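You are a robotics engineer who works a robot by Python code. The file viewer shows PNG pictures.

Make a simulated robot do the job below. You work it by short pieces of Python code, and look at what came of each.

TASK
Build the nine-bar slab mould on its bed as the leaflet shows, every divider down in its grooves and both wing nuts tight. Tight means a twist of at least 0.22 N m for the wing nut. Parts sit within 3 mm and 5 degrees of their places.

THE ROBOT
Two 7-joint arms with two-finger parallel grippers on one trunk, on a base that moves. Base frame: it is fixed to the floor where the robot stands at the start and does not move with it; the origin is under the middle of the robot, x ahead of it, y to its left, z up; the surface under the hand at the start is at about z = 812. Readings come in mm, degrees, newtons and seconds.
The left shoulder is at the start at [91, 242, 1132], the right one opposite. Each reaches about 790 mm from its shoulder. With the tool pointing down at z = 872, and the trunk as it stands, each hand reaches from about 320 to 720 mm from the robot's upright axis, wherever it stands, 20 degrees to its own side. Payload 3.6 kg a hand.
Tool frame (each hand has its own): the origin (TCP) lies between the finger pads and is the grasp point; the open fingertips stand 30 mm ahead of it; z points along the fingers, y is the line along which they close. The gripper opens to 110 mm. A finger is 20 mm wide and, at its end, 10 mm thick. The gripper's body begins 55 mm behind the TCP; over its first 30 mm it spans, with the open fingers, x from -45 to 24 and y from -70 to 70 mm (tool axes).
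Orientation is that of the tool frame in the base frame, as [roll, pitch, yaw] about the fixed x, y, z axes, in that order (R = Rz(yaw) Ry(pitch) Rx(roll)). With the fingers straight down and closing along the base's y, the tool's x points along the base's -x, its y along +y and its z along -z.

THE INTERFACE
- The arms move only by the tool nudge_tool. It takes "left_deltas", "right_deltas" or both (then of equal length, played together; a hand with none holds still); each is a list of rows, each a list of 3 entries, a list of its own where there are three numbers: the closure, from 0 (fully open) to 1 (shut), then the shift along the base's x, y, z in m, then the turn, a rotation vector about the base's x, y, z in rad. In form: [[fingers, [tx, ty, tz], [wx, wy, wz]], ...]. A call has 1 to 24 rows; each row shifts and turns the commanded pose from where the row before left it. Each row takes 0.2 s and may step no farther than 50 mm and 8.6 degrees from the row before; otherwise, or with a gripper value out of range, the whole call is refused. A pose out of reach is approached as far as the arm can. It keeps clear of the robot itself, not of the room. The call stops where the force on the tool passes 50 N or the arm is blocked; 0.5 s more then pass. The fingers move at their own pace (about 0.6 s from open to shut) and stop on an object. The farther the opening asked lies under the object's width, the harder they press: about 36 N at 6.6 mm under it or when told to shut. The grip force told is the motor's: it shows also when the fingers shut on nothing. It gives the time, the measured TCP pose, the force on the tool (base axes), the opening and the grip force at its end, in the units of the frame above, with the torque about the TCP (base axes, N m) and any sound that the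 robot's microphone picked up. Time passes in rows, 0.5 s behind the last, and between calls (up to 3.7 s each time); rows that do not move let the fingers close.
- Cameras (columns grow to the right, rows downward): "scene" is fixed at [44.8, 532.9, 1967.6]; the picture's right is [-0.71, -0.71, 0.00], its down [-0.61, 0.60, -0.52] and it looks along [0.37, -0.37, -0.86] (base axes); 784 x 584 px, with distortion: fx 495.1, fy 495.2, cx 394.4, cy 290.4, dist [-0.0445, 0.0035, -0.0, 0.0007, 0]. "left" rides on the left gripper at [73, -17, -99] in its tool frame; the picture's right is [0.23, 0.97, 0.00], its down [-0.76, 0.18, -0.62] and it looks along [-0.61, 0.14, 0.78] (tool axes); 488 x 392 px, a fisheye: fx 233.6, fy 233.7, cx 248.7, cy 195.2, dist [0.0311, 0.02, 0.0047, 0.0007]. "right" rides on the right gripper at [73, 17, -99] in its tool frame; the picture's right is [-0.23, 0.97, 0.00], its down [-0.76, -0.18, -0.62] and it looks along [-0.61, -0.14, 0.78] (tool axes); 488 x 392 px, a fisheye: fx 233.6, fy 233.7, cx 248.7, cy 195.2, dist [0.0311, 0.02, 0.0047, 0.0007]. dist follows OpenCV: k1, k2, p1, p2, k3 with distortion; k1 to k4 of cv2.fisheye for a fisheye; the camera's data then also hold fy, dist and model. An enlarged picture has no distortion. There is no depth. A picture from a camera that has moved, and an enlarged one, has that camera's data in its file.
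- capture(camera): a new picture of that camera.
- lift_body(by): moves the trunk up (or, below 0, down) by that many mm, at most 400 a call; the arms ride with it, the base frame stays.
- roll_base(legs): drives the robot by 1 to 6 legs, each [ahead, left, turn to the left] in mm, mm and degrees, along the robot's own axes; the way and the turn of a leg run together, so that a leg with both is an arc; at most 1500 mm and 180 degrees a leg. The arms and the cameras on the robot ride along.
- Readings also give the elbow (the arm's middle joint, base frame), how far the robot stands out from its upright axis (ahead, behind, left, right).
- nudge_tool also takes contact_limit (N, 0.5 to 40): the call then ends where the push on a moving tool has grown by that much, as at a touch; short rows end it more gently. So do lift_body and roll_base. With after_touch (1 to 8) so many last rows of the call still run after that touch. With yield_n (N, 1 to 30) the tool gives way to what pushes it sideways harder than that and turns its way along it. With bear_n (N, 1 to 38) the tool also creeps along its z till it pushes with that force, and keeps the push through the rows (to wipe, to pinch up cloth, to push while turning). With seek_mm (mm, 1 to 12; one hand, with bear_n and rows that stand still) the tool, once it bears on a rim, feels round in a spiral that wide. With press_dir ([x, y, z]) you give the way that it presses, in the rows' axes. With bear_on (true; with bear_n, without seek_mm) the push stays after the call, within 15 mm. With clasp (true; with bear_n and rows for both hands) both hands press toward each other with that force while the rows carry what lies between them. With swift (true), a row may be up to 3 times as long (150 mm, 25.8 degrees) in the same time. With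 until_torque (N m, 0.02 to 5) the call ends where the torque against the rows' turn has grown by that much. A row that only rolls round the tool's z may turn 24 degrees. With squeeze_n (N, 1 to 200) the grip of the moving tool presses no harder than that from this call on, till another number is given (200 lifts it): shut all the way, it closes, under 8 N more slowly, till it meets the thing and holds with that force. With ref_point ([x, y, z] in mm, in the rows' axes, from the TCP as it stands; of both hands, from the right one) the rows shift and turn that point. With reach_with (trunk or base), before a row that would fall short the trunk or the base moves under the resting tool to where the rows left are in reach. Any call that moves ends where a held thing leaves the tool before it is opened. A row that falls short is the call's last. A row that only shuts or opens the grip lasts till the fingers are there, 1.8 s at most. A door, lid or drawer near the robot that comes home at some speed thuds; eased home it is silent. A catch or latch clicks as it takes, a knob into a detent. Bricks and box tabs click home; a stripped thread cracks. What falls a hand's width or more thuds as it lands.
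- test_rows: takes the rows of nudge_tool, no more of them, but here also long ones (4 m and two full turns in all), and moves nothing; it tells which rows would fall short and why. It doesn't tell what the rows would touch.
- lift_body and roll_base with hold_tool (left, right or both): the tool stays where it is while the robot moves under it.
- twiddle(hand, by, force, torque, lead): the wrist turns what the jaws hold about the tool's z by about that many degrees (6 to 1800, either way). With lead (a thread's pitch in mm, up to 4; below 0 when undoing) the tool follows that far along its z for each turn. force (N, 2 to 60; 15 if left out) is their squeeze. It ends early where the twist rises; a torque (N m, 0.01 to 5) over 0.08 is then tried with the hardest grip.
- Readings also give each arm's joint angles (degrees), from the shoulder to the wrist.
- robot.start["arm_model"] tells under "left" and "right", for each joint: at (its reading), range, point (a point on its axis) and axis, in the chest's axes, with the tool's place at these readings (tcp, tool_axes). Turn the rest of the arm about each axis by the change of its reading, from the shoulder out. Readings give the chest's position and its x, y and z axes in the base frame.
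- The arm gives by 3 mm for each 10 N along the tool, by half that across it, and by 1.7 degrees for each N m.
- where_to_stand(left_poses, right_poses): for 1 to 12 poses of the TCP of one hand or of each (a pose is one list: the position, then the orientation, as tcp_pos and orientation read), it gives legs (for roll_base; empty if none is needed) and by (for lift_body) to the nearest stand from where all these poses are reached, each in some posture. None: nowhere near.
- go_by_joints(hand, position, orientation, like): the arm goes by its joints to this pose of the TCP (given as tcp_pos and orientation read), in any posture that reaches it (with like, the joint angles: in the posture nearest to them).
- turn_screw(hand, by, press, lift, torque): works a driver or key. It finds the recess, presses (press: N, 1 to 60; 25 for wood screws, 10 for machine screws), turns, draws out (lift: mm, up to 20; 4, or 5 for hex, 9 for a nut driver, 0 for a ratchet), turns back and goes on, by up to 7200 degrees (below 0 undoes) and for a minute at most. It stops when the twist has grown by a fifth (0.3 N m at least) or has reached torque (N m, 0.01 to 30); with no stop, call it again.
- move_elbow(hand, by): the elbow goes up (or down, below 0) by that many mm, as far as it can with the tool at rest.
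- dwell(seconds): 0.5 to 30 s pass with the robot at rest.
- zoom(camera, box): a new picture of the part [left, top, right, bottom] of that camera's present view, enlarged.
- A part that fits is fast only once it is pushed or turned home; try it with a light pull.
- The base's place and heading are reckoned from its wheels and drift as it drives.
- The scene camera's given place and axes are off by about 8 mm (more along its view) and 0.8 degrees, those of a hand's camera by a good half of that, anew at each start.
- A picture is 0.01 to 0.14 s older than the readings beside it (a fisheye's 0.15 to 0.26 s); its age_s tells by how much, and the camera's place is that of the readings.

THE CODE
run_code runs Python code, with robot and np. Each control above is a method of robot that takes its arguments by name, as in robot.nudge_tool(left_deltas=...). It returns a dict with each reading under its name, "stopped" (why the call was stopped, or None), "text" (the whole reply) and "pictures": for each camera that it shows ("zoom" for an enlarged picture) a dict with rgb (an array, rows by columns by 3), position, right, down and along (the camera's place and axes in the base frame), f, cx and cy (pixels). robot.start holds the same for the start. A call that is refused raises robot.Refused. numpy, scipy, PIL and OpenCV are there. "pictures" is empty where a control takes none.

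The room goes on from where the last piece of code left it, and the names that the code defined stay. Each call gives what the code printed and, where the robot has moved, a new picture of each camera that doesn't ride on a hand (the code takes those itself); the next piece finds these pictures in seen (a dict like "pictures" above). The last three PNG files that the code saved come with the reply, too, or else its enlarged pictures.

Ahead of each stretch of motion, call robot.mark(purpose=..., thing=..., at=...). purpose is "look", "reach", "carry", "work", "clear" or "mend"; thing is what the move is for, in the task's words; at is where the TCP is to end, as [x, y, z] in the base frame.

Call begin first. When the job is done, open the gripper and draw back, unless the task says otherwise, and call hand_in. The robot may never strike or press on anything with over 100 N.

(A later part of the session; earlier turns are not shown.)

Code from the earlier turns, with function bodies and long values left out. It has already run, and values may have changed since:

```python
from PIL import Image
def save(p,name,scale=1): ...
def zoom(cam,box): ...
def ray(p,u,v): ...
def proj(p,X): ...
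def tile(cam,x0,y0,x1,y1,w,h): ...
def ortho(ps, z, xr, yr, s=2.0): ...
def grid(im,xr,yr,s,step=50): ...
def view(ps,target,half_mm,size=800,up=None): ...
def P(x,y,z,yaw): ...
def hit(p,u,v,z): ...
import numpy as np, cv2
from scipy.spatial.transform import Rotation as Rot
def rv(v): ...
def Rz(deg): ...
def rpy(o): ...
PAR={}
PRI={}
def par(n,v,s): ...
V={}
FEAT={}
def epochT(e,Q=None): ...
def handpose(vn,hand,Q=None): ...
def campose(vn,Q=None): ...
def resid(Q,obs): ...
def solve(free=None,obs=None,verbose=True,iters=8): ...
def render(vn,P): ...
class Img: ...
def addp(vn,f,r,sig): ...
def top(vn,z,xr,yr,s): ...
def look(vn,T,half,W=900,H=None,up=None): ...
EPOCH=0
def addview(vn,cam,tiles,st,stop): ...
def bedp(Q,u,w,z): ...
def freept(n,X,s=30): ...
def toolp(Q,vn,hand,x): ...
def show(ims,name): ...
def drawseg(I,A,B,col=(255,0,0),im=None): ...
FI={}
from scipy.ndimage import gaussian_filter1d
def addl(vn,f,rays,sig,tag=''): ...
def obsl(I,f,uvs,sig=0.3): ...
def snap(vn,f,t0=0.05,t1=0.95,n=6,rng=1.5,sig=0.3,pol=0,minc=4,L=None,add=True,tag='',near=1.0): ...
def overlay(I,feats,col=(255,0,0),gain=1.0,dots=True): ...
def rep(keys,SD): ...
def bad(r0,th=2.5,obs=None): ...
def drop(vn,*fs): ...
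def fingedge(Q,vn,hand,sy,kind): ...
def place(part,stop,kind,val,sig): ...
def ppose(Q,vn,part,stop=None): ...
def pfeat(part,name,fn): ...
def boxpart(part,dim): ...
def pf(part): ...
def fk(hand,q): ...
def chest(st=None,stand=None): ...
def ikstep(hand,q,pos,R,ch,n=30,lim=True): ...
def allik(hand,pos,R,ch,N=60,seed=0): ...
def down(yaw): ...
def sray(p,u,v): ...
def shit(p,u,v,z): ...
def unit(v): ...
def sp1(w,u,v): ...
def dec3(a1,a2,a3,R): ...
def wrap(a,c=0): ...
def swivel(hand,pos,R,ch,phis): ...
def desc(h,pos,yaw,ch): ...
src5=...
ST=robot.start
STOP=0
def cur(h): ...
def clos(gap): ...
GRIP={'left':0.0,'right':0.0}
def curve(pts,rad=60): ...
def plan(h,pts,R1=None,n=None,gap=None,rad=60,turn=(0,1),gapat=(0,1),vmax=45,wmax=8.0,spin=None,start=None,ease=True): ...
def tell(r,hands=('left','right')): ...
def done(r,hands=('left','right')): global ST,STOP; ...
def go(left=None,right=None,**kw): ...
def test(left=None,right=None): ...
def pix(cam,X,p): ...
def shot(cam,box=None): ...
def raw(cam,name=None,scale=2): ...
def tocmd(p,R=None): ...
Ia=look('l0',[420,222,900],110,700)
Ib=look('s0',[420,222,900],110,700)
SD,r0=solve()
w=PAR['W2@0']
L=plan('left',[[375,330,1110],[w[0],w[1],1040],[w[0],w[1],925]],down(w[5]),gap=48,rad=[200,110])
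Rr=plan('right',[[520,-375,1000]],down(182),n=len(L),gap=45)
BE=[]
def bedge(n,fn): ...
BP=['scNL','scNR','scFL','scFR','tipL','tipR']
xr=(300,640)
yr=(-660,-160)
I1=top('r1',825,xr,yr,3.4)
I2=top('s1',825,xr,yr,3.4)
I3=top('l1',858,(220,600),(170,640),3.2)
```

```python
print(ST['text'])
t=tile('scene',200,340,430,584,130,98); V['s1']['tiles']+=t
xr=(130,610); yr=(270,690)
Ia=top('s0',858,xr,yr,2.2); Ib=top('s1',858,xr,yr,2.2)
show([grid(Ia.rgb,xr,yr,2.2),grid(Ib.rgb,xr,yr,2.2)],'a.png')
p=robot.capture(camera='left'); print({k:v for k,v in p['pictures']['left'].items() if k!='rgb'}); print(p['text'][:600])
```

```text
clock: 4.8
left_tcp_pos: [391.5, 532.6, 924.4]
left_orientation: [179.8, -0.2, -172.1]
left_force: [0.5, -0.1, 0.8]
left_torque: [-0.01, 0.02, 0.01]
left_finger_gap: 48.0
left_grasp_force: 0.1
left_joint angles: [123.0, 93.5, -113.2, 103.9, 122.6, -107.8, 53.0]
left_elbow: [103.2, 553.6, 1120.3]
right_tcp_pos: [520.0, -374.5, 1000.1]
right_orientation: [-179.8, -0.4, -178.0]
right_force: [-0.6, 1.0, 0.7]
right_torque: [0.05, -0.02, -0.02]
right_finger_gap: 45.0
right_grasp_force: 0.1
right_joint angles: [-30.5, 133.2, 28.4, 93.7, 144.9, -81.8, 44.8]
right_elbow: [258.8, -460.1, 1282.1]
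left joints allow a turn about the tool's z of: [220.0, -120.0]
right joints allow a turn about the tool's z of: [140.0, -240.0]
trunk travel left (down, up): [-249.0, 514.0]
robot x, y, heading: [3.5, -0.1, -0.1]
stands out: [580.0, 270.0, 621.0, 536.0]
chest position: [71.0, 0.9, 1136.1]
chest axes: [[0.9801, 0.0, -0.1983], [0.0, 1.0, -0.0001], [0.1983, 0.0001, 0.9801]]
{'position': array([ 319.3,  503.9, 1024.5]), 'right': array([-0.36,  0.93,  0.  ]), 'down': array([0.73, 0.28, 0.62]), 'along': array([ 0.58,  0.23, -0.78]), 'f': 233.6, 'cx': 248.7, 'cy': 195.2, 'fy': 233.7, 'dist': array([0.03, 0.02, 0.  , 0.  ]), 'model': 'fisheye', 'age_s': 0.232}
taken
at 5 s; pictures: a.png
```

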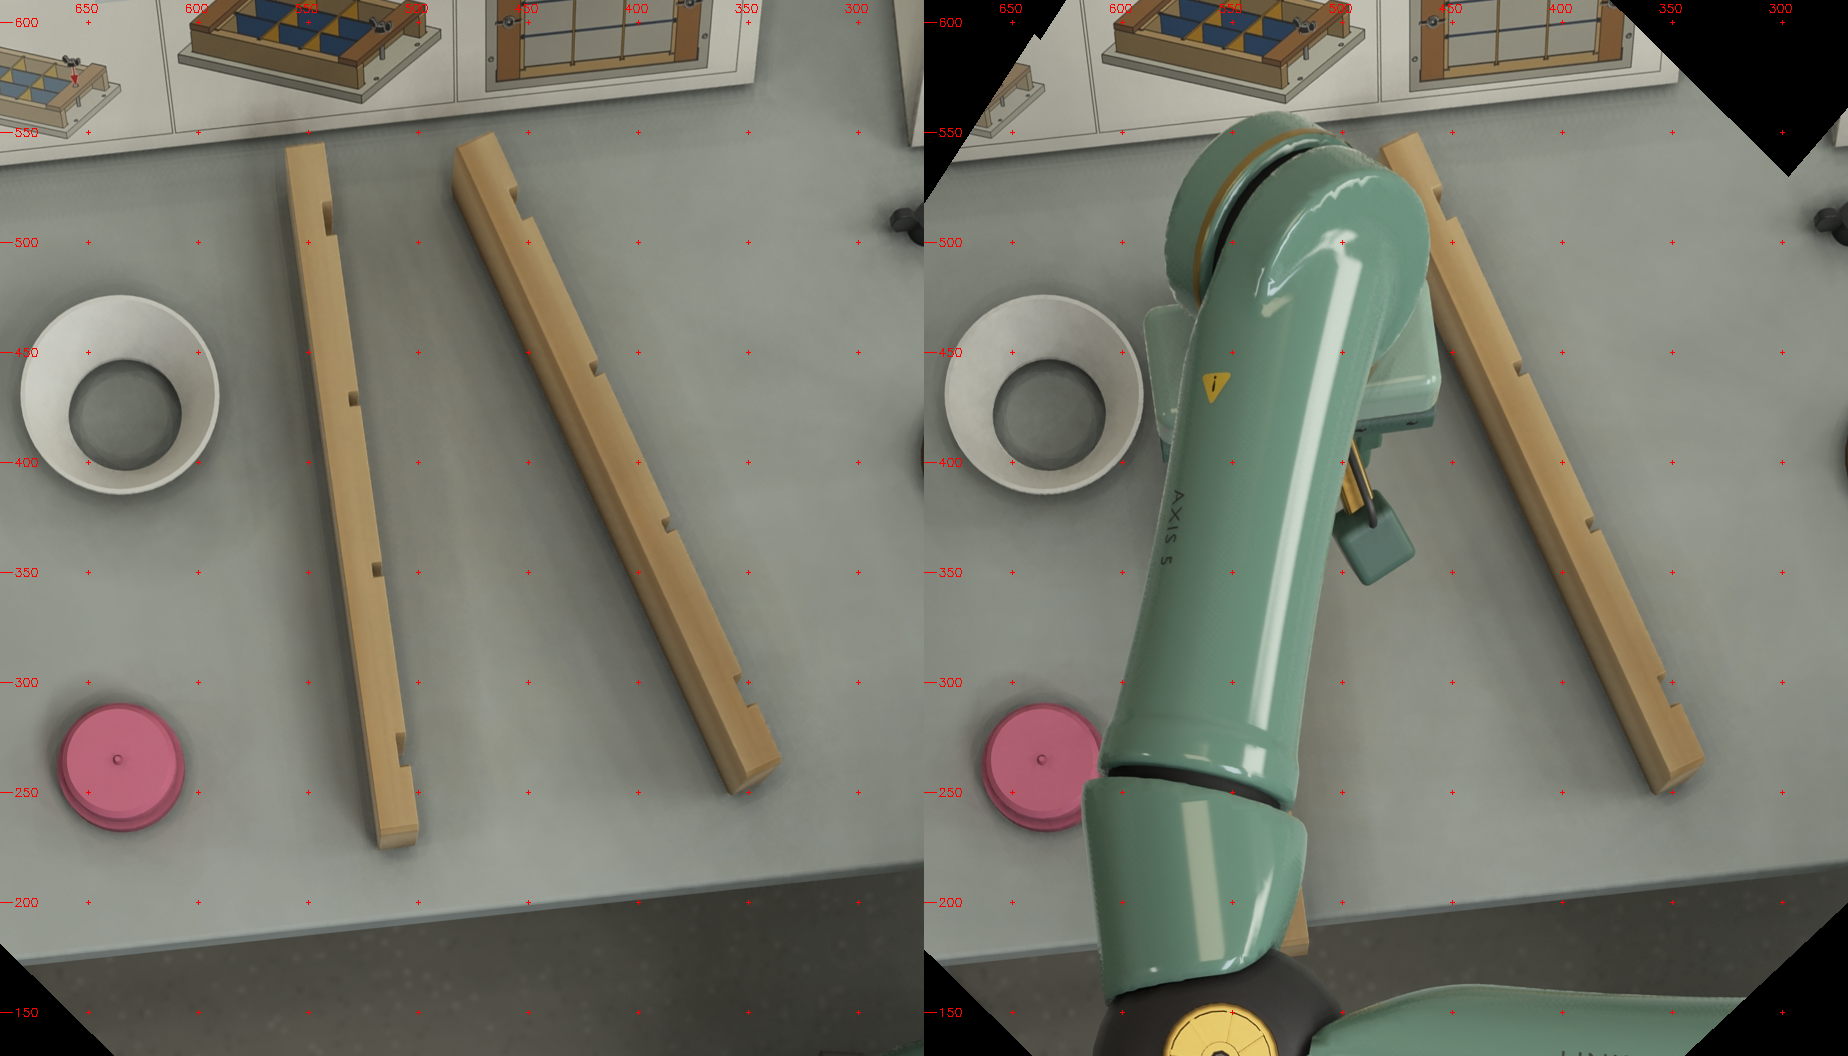

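```python
def circ(vn,f,rad,rng=1.2,sig=0.2,a0=0,a1=360,add=True,pol=0,X=None,fit_r=True):
    """centre of a level circle round the feature, from radial edges"""
    X=np.array(FEAT[f](PAR,vn) if X is None else X,float); c,R=campose(vn); X0=X.copy()
    for it in range(3):
        an=np.radians(np.linspace(a0,a1,36,endpoint=False)); rr=np.linspace(max(rad-rng-1,0.2),rad+rng+1,60)
        D=np.stack([np.cos(an),np.sin(an),0*an],1)
        im=render(vn,X+rr[None,:,None]*D[:,None,:])
        if (im.sum(-1)==0).any(): return None
        g=gaussian_filter1d(im,2.5,axis=1,order=1,mode='nearest'); m=np.linalg.norm(g,axis=2)*(np.abs(rr-rad)<=rng)
        if pol: m=m*(np.sign(g.sum(2))==pol)
        r=rr[m.argmax(1)]; w=np.ones(len(r))
        A=np.c_[D[:,:2],np.ones(len(r))] if fit_r else D[:,:2]; y=r if fit_r else r-rad
        for k in range(8):
            x=np.linalg.lstsq(A*w[:,None],y*w,rcond=None)[0]; e=y-A@x; w=1/np.sqrt(1+(e/0.15)**2)
        X[:2]+=x[:2]
    if add: addp(vn,f,unit((X-c)@R),sig)
    return np.r_[(X-X0)[:2],x[2] if fit_r else rad,np.median(np.abs(e))]
for f,uv in dict(scFL=(262,534),scFR=(1409,410),scNR=(1453,815),tipL=(290,736),tipR=(1527,603)).items(): I1.obs(f,*uv,0.25)
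for f,uv in dict(scFL=(261,531),scFR=(1404,408),scNL=(305,934),scNR=(1447,811),tipL=(541,645),tipR=(1551,535)).items(): I2.obs(f,*uv,0.4)
freept('nutB',[584,-222,828]); I1.obs('nutB',222,192,0.3); I2.obs('nutB',202,190,0.4)
I3.obs('rs1',1049,656,0.6)
freept('nutA',[508,270,828]); I3.obs('nutA',1065,357,0.5); Ib=look('s0',[420,222,900],110,700); 
Ic=top('s0',828,(470,550),(230,310),8); 
obsl(I3,'W1.t+',[(650,401),(750,617),(870,877)],0.4); obsl(I3,'W1.b-',[(560,527),(700,830),(785,1012)],0.5)
place('W2',1,'table',[337,547,0,0,0,187.9],[10,10,.01,.01,.01,3])
obsl(I3,'W2.t-',[(199,365),(245,705),(291,1050)],0.4)
pfeat('W2','e-',lambda d:[[-d[0]+3,-d[1],0],[-d[0]+3,d[1],0]]); 
for w in('W1','W2'):
    for i,(sx,a) in enumerate(((-1,5),(-1,3),(1,3),(1,5))):
        pfeat(w,'m%d'%i,lambda d,sx=sx,a=a:[sx*d[a],d[1]-2.5,0])
I3.obs('W2.m1',295,717,0.6); I3.obs('W2.m2',329,964,0.6); I3.obs('W2.m0',260,457,0.8)
I3.obs('W1.m1',692,509,0.7); I3.obs('W1.m2',795,735,0.7)
SD,r0=solve(); rep(['c_scene','c_left','c_right','bed','bedd','tz','fing','dW','W1@0','W2@1','n_1_left','n_1_right','n_0_left','n_0_right','p_nutB'],SD); bad(r0,2)
I3=top('l1',858,(220,600),(300,640),3.2); show([overlay(I3,pf('W1')+pf('W2')+['rs1'],gain=1.3),Ic.rgb],'c.png')
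```

```text
iters 5 n 261 rms 0.48
c_scene [ -1.83   3.19 -10.48  -0.56  -0.7   -0.13] +- [2.2  1.89 1.65 0.08 0.09 0.06]
c_left [ 2.13  3.03  0.86 -0.15 -0.35 -0.09] +- [0.24 0.55 1.15 0.09 0.08 0.06]
c_right [ -3.19  -0.37 -14.24   0.11  -0.05  -0.08] +- [0.27 0.58 1.25 0.09 0.09 0.06]
bed [ 442.05 -411.73  825.06    6.16] +- [0.82 0.45 1.24 0.05]
bedd [115.1  176.98  89.61 161.08  10.5  169.36  59.77 141.37  64.72] +- [0.18 0.27 0.14 0.22 0.1  0.22 0.11 0.23 0.25]
tz [808.31] +- [1.16]
fing [ 2.81 10.27 28.57] +- [0.49 0.1  0.89]
dW [159.54   8.87  49.    39.41   1.9  122.74   6.35] +- [0.27 0.12 0.43 0.14 0.15 0.2  0.15]
W1@0 [404.04 411.32  -0.    -0.     0.   204.75] +- [0.84 0.52 0.01 0.01 0.01 0.08]
W2@1 [336.19 548.83  -0.    -0.    -0.   187.63] +- [0.84 0.57 0.01 0.01 0.01 0.17]
n_1_left [ 0.11 -0.19  0.27 -0.06 -0.03 -0.02] +- [0.29 0.29 0.29 0.08 0.08 0.07]
n_1_right [ 0.43  0.25 -0.33  0.08 -0.07  0.  ] +- [0.26 0.26 0.26 0.06 0.07 0.06]
n_0_left [-0.22  0.06  0.05  0.02  0.02  0.02] +- [0.27 0.27 0.27 0.06 0.07 0.07]
n_0_right [-0.31 -0.13  0.17 -0.06  0.07  0.  ] +- [0.26 0.27 0.26 0.06 0.07 0.06]
p_nutB [ 586.54 -222.47  820.42] +- [0.91 0.5  1.35]
  off: l0 W2.b+ [-1.36 -0.94]
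at 5 s; pictures: c.png
```

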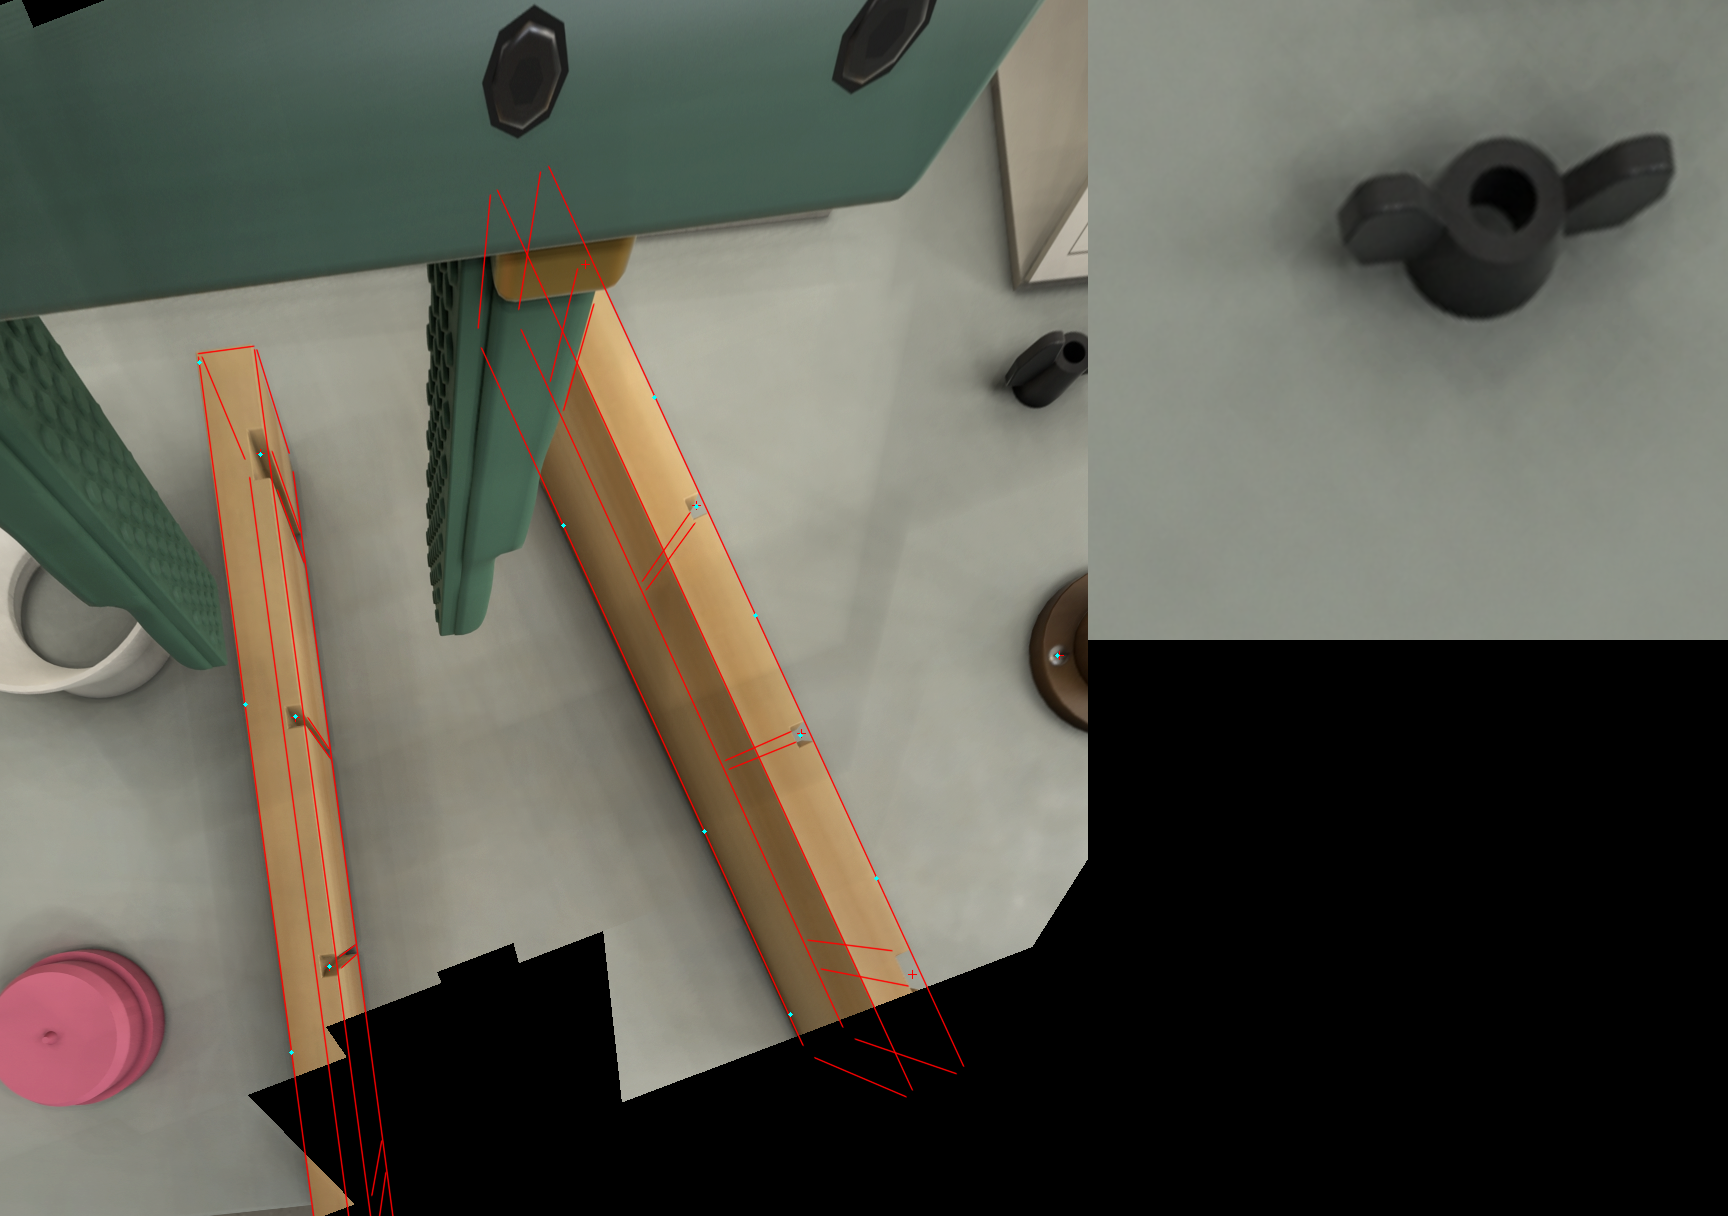

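```python
PRI['tz']=(np.array([812.]),np.array([6.])); PRI['fing']=(np.array([1,10,30.]),np.array([2,0.4,0.3]))
drop('l0','W2.b+')
SD,r0=solve()
ims=[]
for vn,h,sy in(('l1','left',1),('l1','left',-1),('r1','right',-1),('r1','right',1)):
    p,R=handpose(vn,h); I=look(vn,p+R@np.array([0,sy*V[vn]['gap'][h]/2,8]),26,460,800,up=-R[:,2]); FI[vn,sy]=I
    ims.append(overlay(I,['f_%s%d%s'%(h,sy,k) for k in 'mpt'],gain=1.5))
show(ims,'a.png')
rep(['c_left','c_right','tz','fing'],SD)
```

```text
iters 4 n 259 rms 0.42
c_left [ 2.14  1.94  2.95 -0.16 -0.36 -0.09] +- [0.24 0.48 2.26 0.09 0.08 0.06]
c_right [ -3.15  -1.38 -12.13   0.11  -0.06  -0.08] +- [0.27 0.45 2.46 0.1  0.09 0.06]
tz [805.9] +- [2.27]
fing [ 2.44 10.21 29.98] +- [0.89 0.17 0.3 ]
at 5 s; pictures: a.png
```

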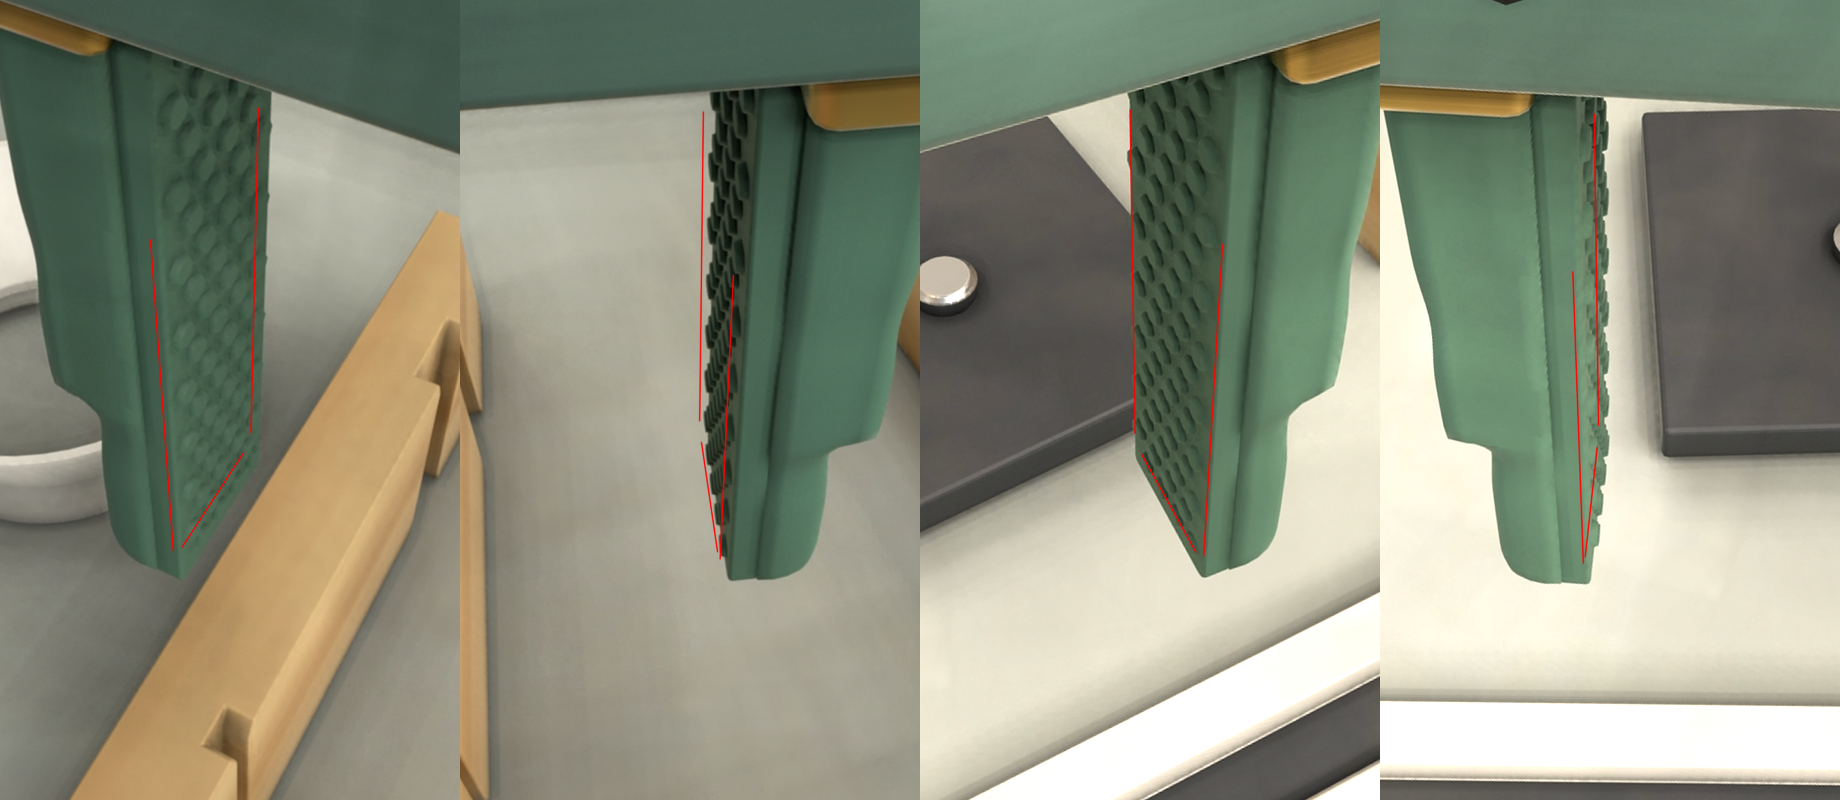

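```python
obsl(FI['l1',1],'f_left1m',[(269,105),(261,440)],0.15); obsl(FI['l1',1],'f_left1t',[(195,557),(248,478)],0.15); obsl(FI['l1',1],'f_left1p',[(179,560),(153,130)],0.25)
obsl(FI['l1',-1],'f_left-1p',[(269,570),(296,120)],0.25)
obsl(FI['r1',-1],'f_right-1m',[(210,110),(215,440)],0.15); obsl(FI['r1',-1],'f_right-1t',[(225,477),(275,560)],0.15); obsl(FI['r1',-1],'f_right-1p',[(287,560),(311,130)],0.25)
obsl(FI['r1',1],'f_right1p',[(210,570)],0.25)
SD,r0=solve()
for it in range(2):
    for vn,h,sy in(('l1','left',1),('r1','right',-1)):
        print(vn,snap(vn,'f_%s%dm'%(h,sy),0.15,0.95,n=4,rng=0.6,sig=0.15),snap(vn,'f_%s%dt'%(h,sy),n=2,rng=0.6,sig=0.15),snap(vn,'f_%s%dp'%(h,sy),n=3,rng=0.6,sig=0.25,minc=2))
    SD,r0=solve()
rep(['c_scene','c_left','c_right','bed','bedd','tz','fing','dW','W2@1'],SD); bad(r0,1.8)
ims=[]
for vn,h,sy in(('l1','left',1),('l1','left',-1),('r1','right',-1),('r1','right',1)):
    ims.append(overlay(FI[vn,sy],['f_%s%d%s'%(h,sy,k) for k in 'mpt'],gain=1.5))
show(ims,'a.png')
```

```text
iters 8 n 274 rms 1.17
l1 [-0.39 -0.39 -0.38 -0.38] [0.25 0.24] [0.2  0.19 0.16]
r1 [-0.42   nan   nan -0.4 ] [0.34 0.36] [-0.37 -0.34 -0.37]
iters 7 n 278 rms 0.85
l1 [-0.37 -0.39 -0.38 -0.39] [ 0.01 -0.01] [0.14 0.13 0.09]
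r1 [-0.46   nan   nan -0.43] [0.32 0.34] [-0.36 -0.32 -0.35]
iters 7 n 278 rms 0.85
c_scene [-3.64  5.35 -6.75 -0.52 -0.69 -0.11] +- [2.16 1.88 1.41 0.08 0.09 0.06]
c_left [ 2.64  1.54  5.65 -0.12 -0.5  -0.11] +- [0.21 0.3  0.42 0.09 0.08 0.06]
c_right [-2.78 -1.57 -9.3   0.1  -0.14 -0.09] +- [0.25 0.33 0.45 0.09 0.09 0.06]
bed [ 444.04 -412.19  820.09    6.15] +- [0.48 0.46 0.65 0.05]
bedd [115.24 177.27  89.72 161.36  10.52 169.63  59.86 141.64  64.75] +- [0.18 0.27 0.14 0.21 0.1  0.22 0.11 0.23 0.25]
tz [803.19] +- [0.7]
fing [ 1.37 10.13 29.96] +- [0.12 0.06 0.3 ]
dW [159.59   8.96  48.3   39.46   1.9  122.8    6.36] +- [0.27 0.12 0.5  0.14 0.15 0.2  0.15]
W2@1 [338.09 549.74   0.     0.     0.   187.59] +- [0.63 0.55 0.01 0.01 0.01 0.17]
  off: l0 f_left1m [0.32 0.24]
  off: l0 f_left-1p [0.35 0.19]
  off: l1 f_left-1p [-1.67 -1.41]
  off: l1 f_left1m [-0.37 -0.38 -0.37 -0.38]
  off: r1 f_right-1m [-0.46 -0.44]
  off: r1 f_right-1t [0.32 0.33]
at 5 s; pictures: a.png
```

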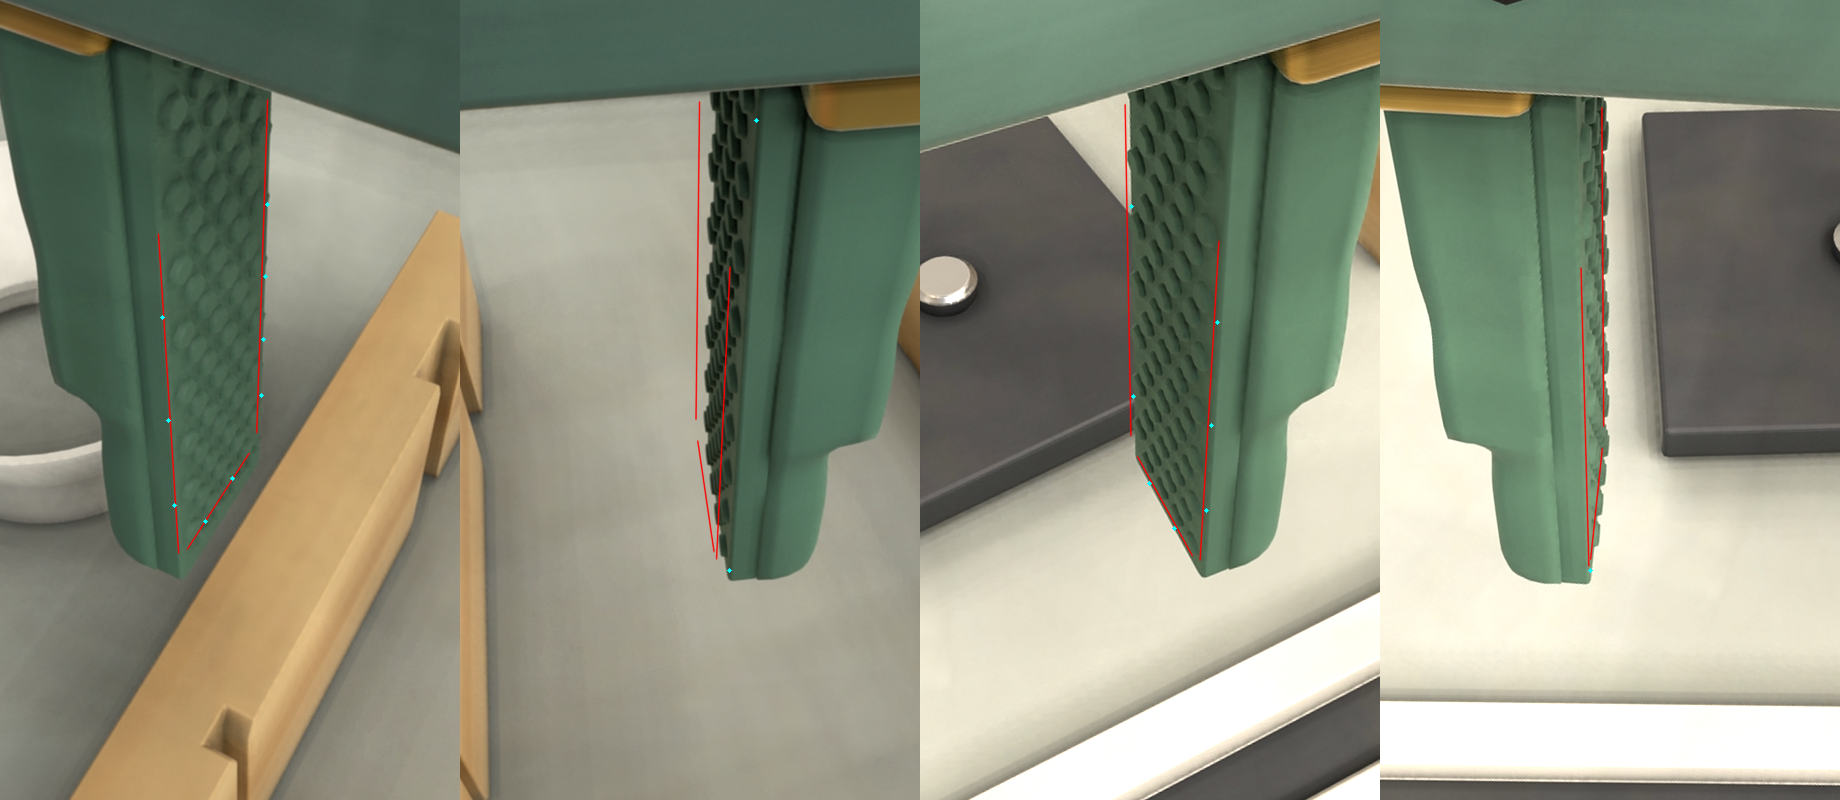

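```python
def fingedge(Q,vn,hand,sy,kind):
    p,R=handpose(vn,hand,Q); dy,wx,zt=Q['fing']; k='fo_%s_%s'%(V[vn]['stop'],hand)
    y=sy*(V[vn]['gap'][hand]/2+dy)+(Q[k][0] if k in Q else 0)
    pts={'m':((-wx,-25),(-wx,zt-2)),'p':((wx,-25),(wx,zt-2)),'t':((-wx+2,zt),(wx-2,zt))}[kind]
    return np.array([p+R@np.array([a,y,b]) for a,b in pts])
for h in('left','right'): par('fo_0_'+h,[0],[0.3]); par('fo_1_'+h,[0],[1.5])
obsl(FI['l1',1],'f_left1t',[(195,560),(248,481)],0.2)
SD,r0=solve()
for it in range(2):
    for vn,h,sy in(('l1','left',1),('r1','right',-1)):
        print(vn,snap(vn,'f_%s%dm'%(h,sy),0.15,0.95,n=4,rng=0.6,sig=0.15),snap(vn,'f_%s%dt'%(h,sy),n=2,rng=0.6,sig=0.15),snap(vn,'f_%s%dp'%(h,sy),n=3,rng=0.6,sig=0.25,minc=2))
    SD,r0=solve()
rep(['c_scene','c_left','c_right','bed','bedd','tz','fing','dW','W2@1','fo_1_left','fo_1_right'],SD); bad(r0,1.8)
```

```text
iters 6 n 278 rms 0.76
l1 [0.02 0.05 0.06 0.07] [0.06  nan] [0.01 0.56 0.58]
r1 [-0.18 -0.18 -0.5  -0.12] [-0.23 -0.28] [-0.55 -0.56 -0.56]
iters 4 n 279 rms 0.5
l1 [-0.02 -0.01  0.01  0.01] [-0.06   nan] [0.5  0.49 0.49]
r1 [ 0.09 -0.12 -0.21 -0.23] [-0.46  0.09] [-0.26 -0.27 -0.27]
iters 4 n 279 rms 0.5
c_scene [-1.99  3.81 -8.9  -0.57 -0.73 -0.12] +- [2.18 1.9  1.43 0.08 0.09 0.06]
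c_left [ 1.99  1.89  3.44 -0.17 -0.35 -0.1 ] +- [0.35 0.31 0.47 0.09 0.08 0.06]
c_right [ -3.08  -1.47 -11.62   0.1   -0.04  -0.07] +- [0.38 0.34 0.5  0.09 0.09 0.06]
bed [ 442.87 -411.81  822.31    6.16] +- [0.48 0.51 0.69 0.05]
bedd [115.13 177.03  89.63 161.12  10.5  169.4   59.79 141.41  64.74] +- [0.18 0.28 0.14 0.22 0.1  0.23 0.11 0.23 0.25]
tz [805.51] +- [0.74]
fing [ 2.24 10.24 29.98] +- [0.15 0.06 0.3 ]
dW [159.6    8.95  48.33  39.44   1.9  122.8    6.36] +- [0.27 0.12 0.5  0.14 0.15 0.2  0.15]
W2@1 [337.   549.17   0.     0.     0.   187.65] +- [0.64 0.62 0.01 0.01 0.01 0.17]
fo_1_left [-1.25] +- [0.3]
fo_1_right [-0.32] +- [0.3]
  off: r1 f_right-1t [-0.23  0.32]
at 5 s; pictures: none, as the robot has not moved
```

```python
w=PAR['W2@1']; zt=PAR['tz'][0]+PAR['dW'][2]
robot.mark(purpose='reach',thing='first long wall',at=[float(w[0]),float(w[1]),float(zt-2)])
L=plan('left',[[w[0],w[1],905],[w[0],w[1],zt-2]],down(w[5]),gap=36,rad=25,vmax=25,gapat=(0.6,1))
go(L)
vn=shot('left'); I=top(vn,zt,(240,420),(470,630),5); Image.fromarray(overlay(I,pf('W2'),gain=1.3)).save('a.png')
```

```text
t 6.8 stopped: None
  left [335.5, 548.3, 851.7] [-179.8, -0.1, -172.2] F [-0.2, 0.4, -0.6] T [0.01, 0.03, -0.01] gap 36.2 grip 0.1 
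     q [124.4, 103.4, -125.1, 107.2, 110.2, -95.4, 42.7] elbow [52.7, 553.6, 1099.0]
  * left joints allow a turn about the tool's z of [220.0, -130.0]
  chest [71.6, 1.0, 1136.5] base [3.5, -0.1, -0.1]
at 7 s; pictures: scene, a.png
```

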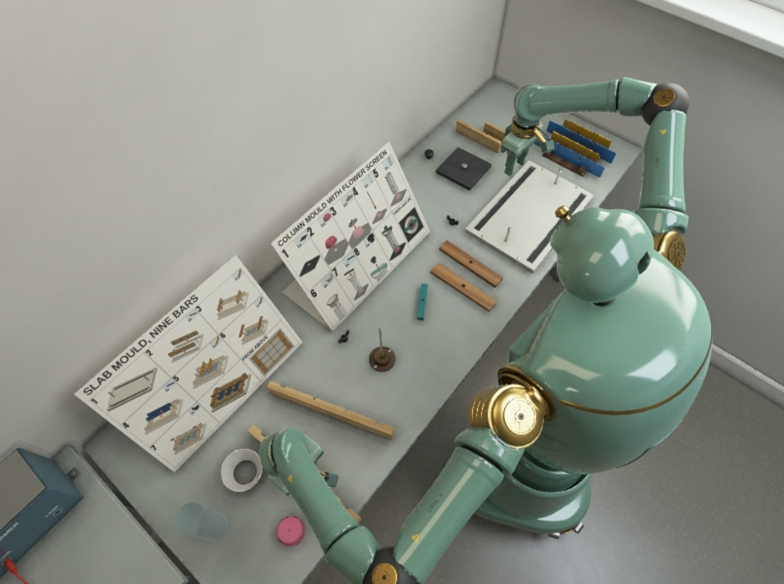

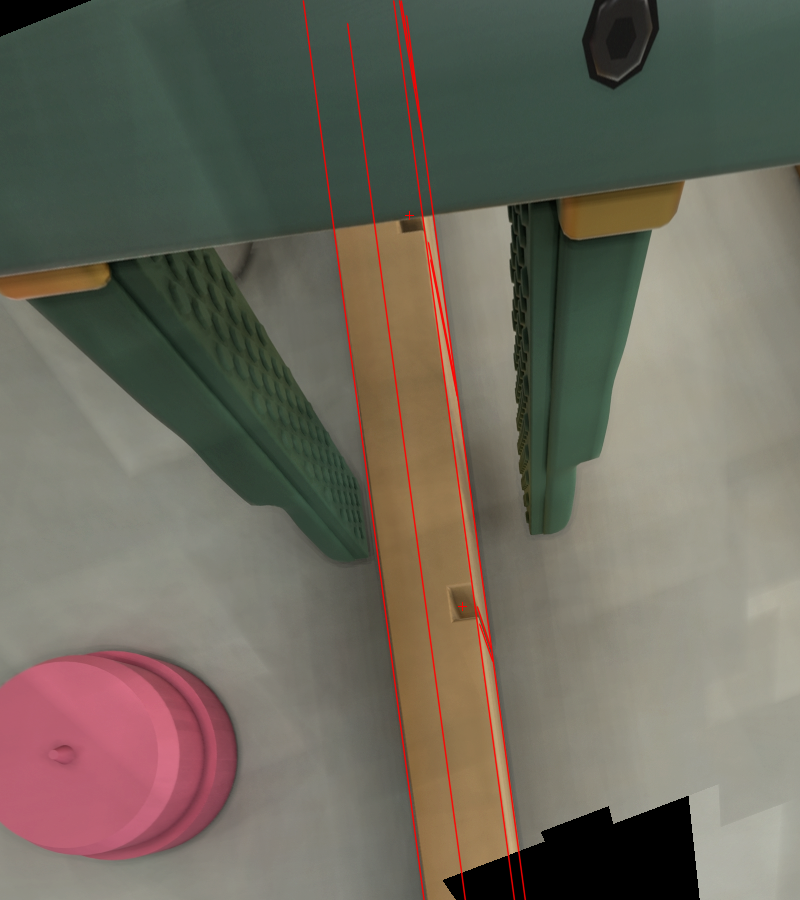

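```python
def shut(h,c=1.0,**kw):
    rows=[[c,[0,0,0],[0,0,0]]]
    return go(**{h:rows},**kw)
I.obs('W2.m2',462,603,0.3); print(snap(vn,'W2.t-',0.42,0.74,n=4,rng=1.2,sig=0.25))
robot.mark(purpose='reach',thing='first long wall',at=list(map(float,cur('left')[0])))
shut('left')
p,R=cur('left')
L=plan('left',[[p[0],p[1],1060],[425,60,1060],[465,-120,965]],down(92.2),rad=[110,120],turn=(0.12,0.95),vmax=48)
print(len(L))
if 14<ST['left_finger_gap']<20 and test(L):
    robot.mark(purpose='carry',thing='first long wall',at=[465,-120,965])
    go(L); print(ST['stands out'])
    show([raw('left'),raw('right')],'a.png')
```

```text
[-0.18 -0.48 -0.52 -0.59]
t 7.9 stopped: None
  left [336.7, 548.4, 853.0] [-179.7, -0.1, -172.3] F [0.8, 0.6, 0.7] T [0.0, 0.0, 0.02] gap 17.8 grip 36.6 
     q [124.3, 103.5, -124.8, 107.4, 110.4, -95.7, 42.9] elbow [52.7, 550.1, 1097.4]
  * left_mean force [0.03, -0.04, 0.17]
  * right_mean force [0.06, -0.04, 0.14]
  * left joints allow a turn about the tool's z of [220.0, -130.0]
  chest [71.8, 1.1, 1136.5] base [3.5, -0.1, -0.1]
20
test: every row is in reach
t 12.3 stopped: None
  left [464.1, -119.4, 963.5] [-179.9, 0.1, 92.5] F [0.1, -0.5, -0.8] T [0.0, -0.01, 0.0] gap 17.8 grip 36.0 
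     q [95.4, -10.5, -78.4, 71.9, 123.9, -124.3, 36.9] elbow [390.3, 159.7, 1105.2]
  * left joints allow a turn about the tool's z of [230.0, -170.0]
  chest [71.4, -0.2, 1136.6] base [3.5, -0.1, -0.1]
[581.0, 270.0, 304.0, 536.0]
at 12 s; pictures: scene, a.png
```

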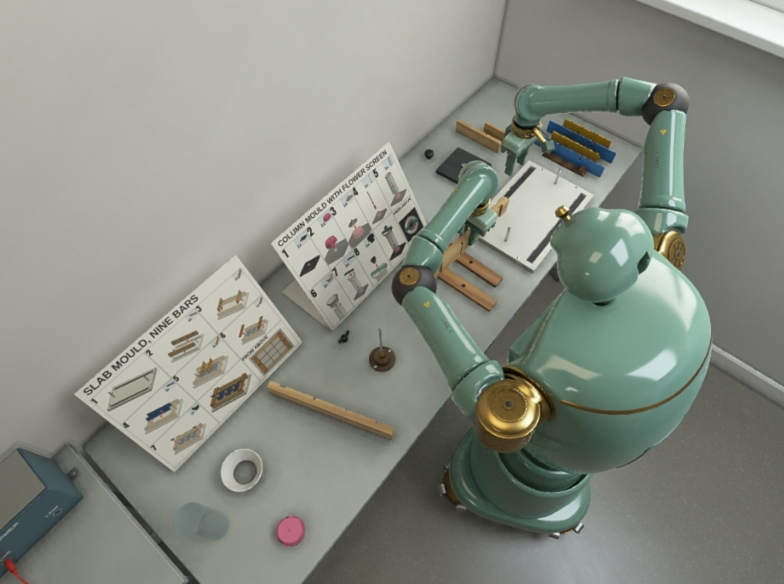

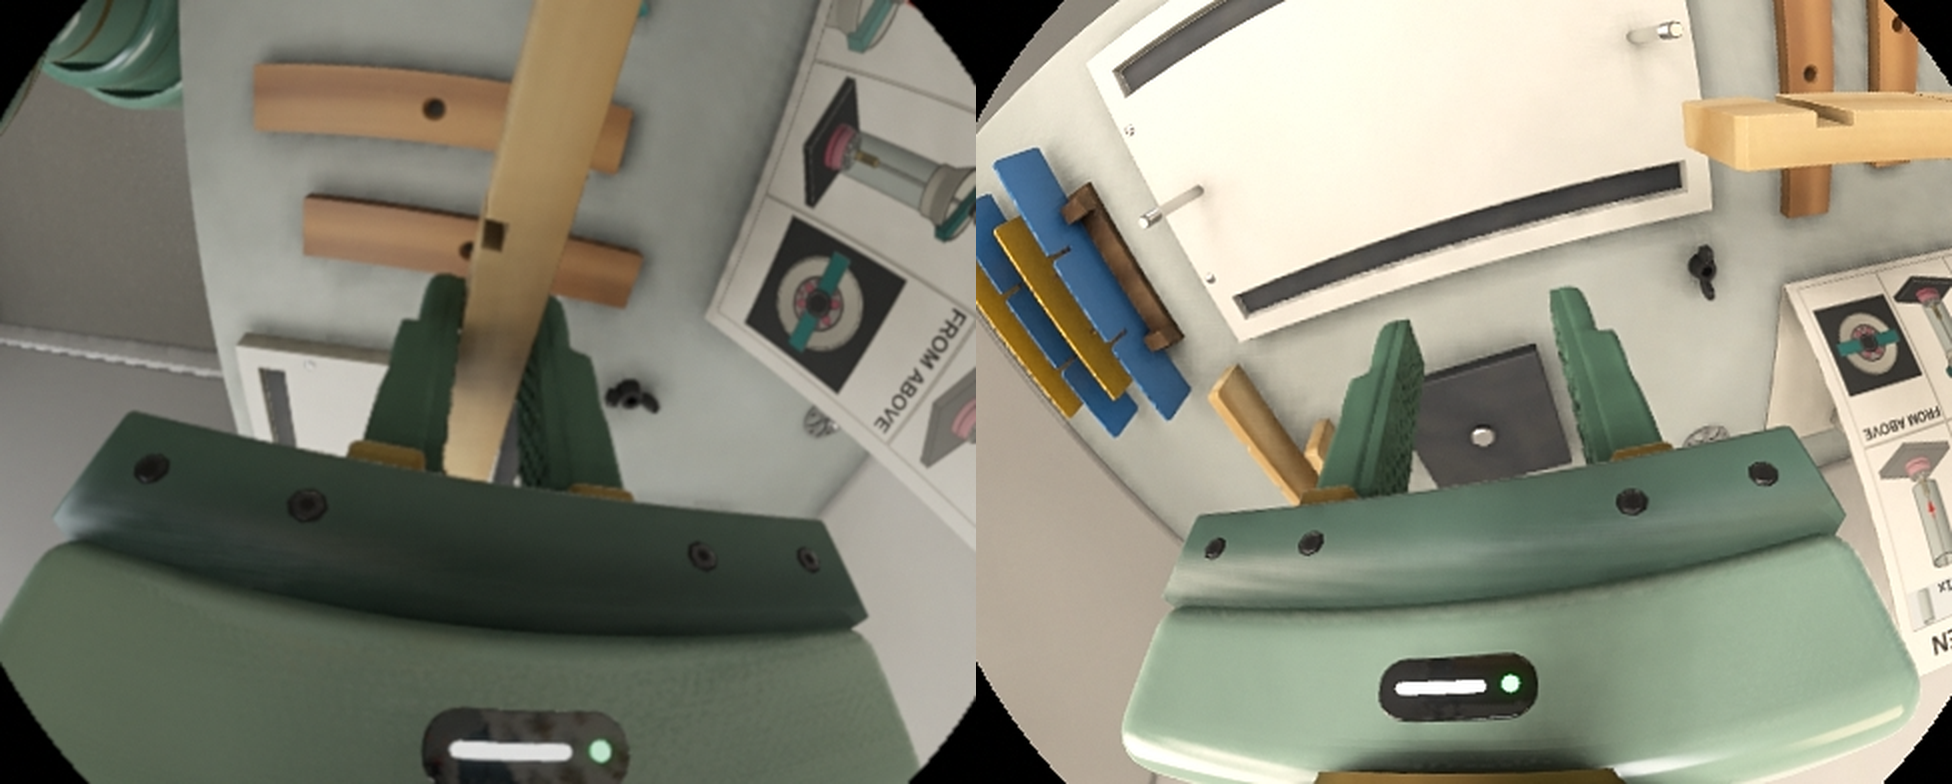

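```python
print(STOP)
vl=shot('left'); vr=shot('right'); vs=shot('scene',(400,85,650,340))
place('W2',3,'left',[0,0,1.5,0,0,0],[3,1.5,3,0.5,1,0.5])
Il=top(vl,820,(280,640),(-350,-20),3.2); Ir=look(vr,[465,-240,940],70,900,1000)
show([overlay(Il,BP+BE+['hole1','hole2','nutB'],gain=1.3),overlay(Ir,pf('W2'))],'a.png')
xr=(370,860); yr=(-830,-490)
Ia=top('r1',848,xr,yr,2.2); Ib=top('s1',848,xr,yr,2.2); Ic=top('s0',848,xr,yr,2.2)
show([grid(Ia.rgb,xr,yr,2.2),grid(Ib.rgb,xr,yr,2.2),grid(Ic.rgb,xr,yr,2.2)[:,:450]],'b.png')
```

```text
4
at 12 s; pictures: a.png, b.png
```

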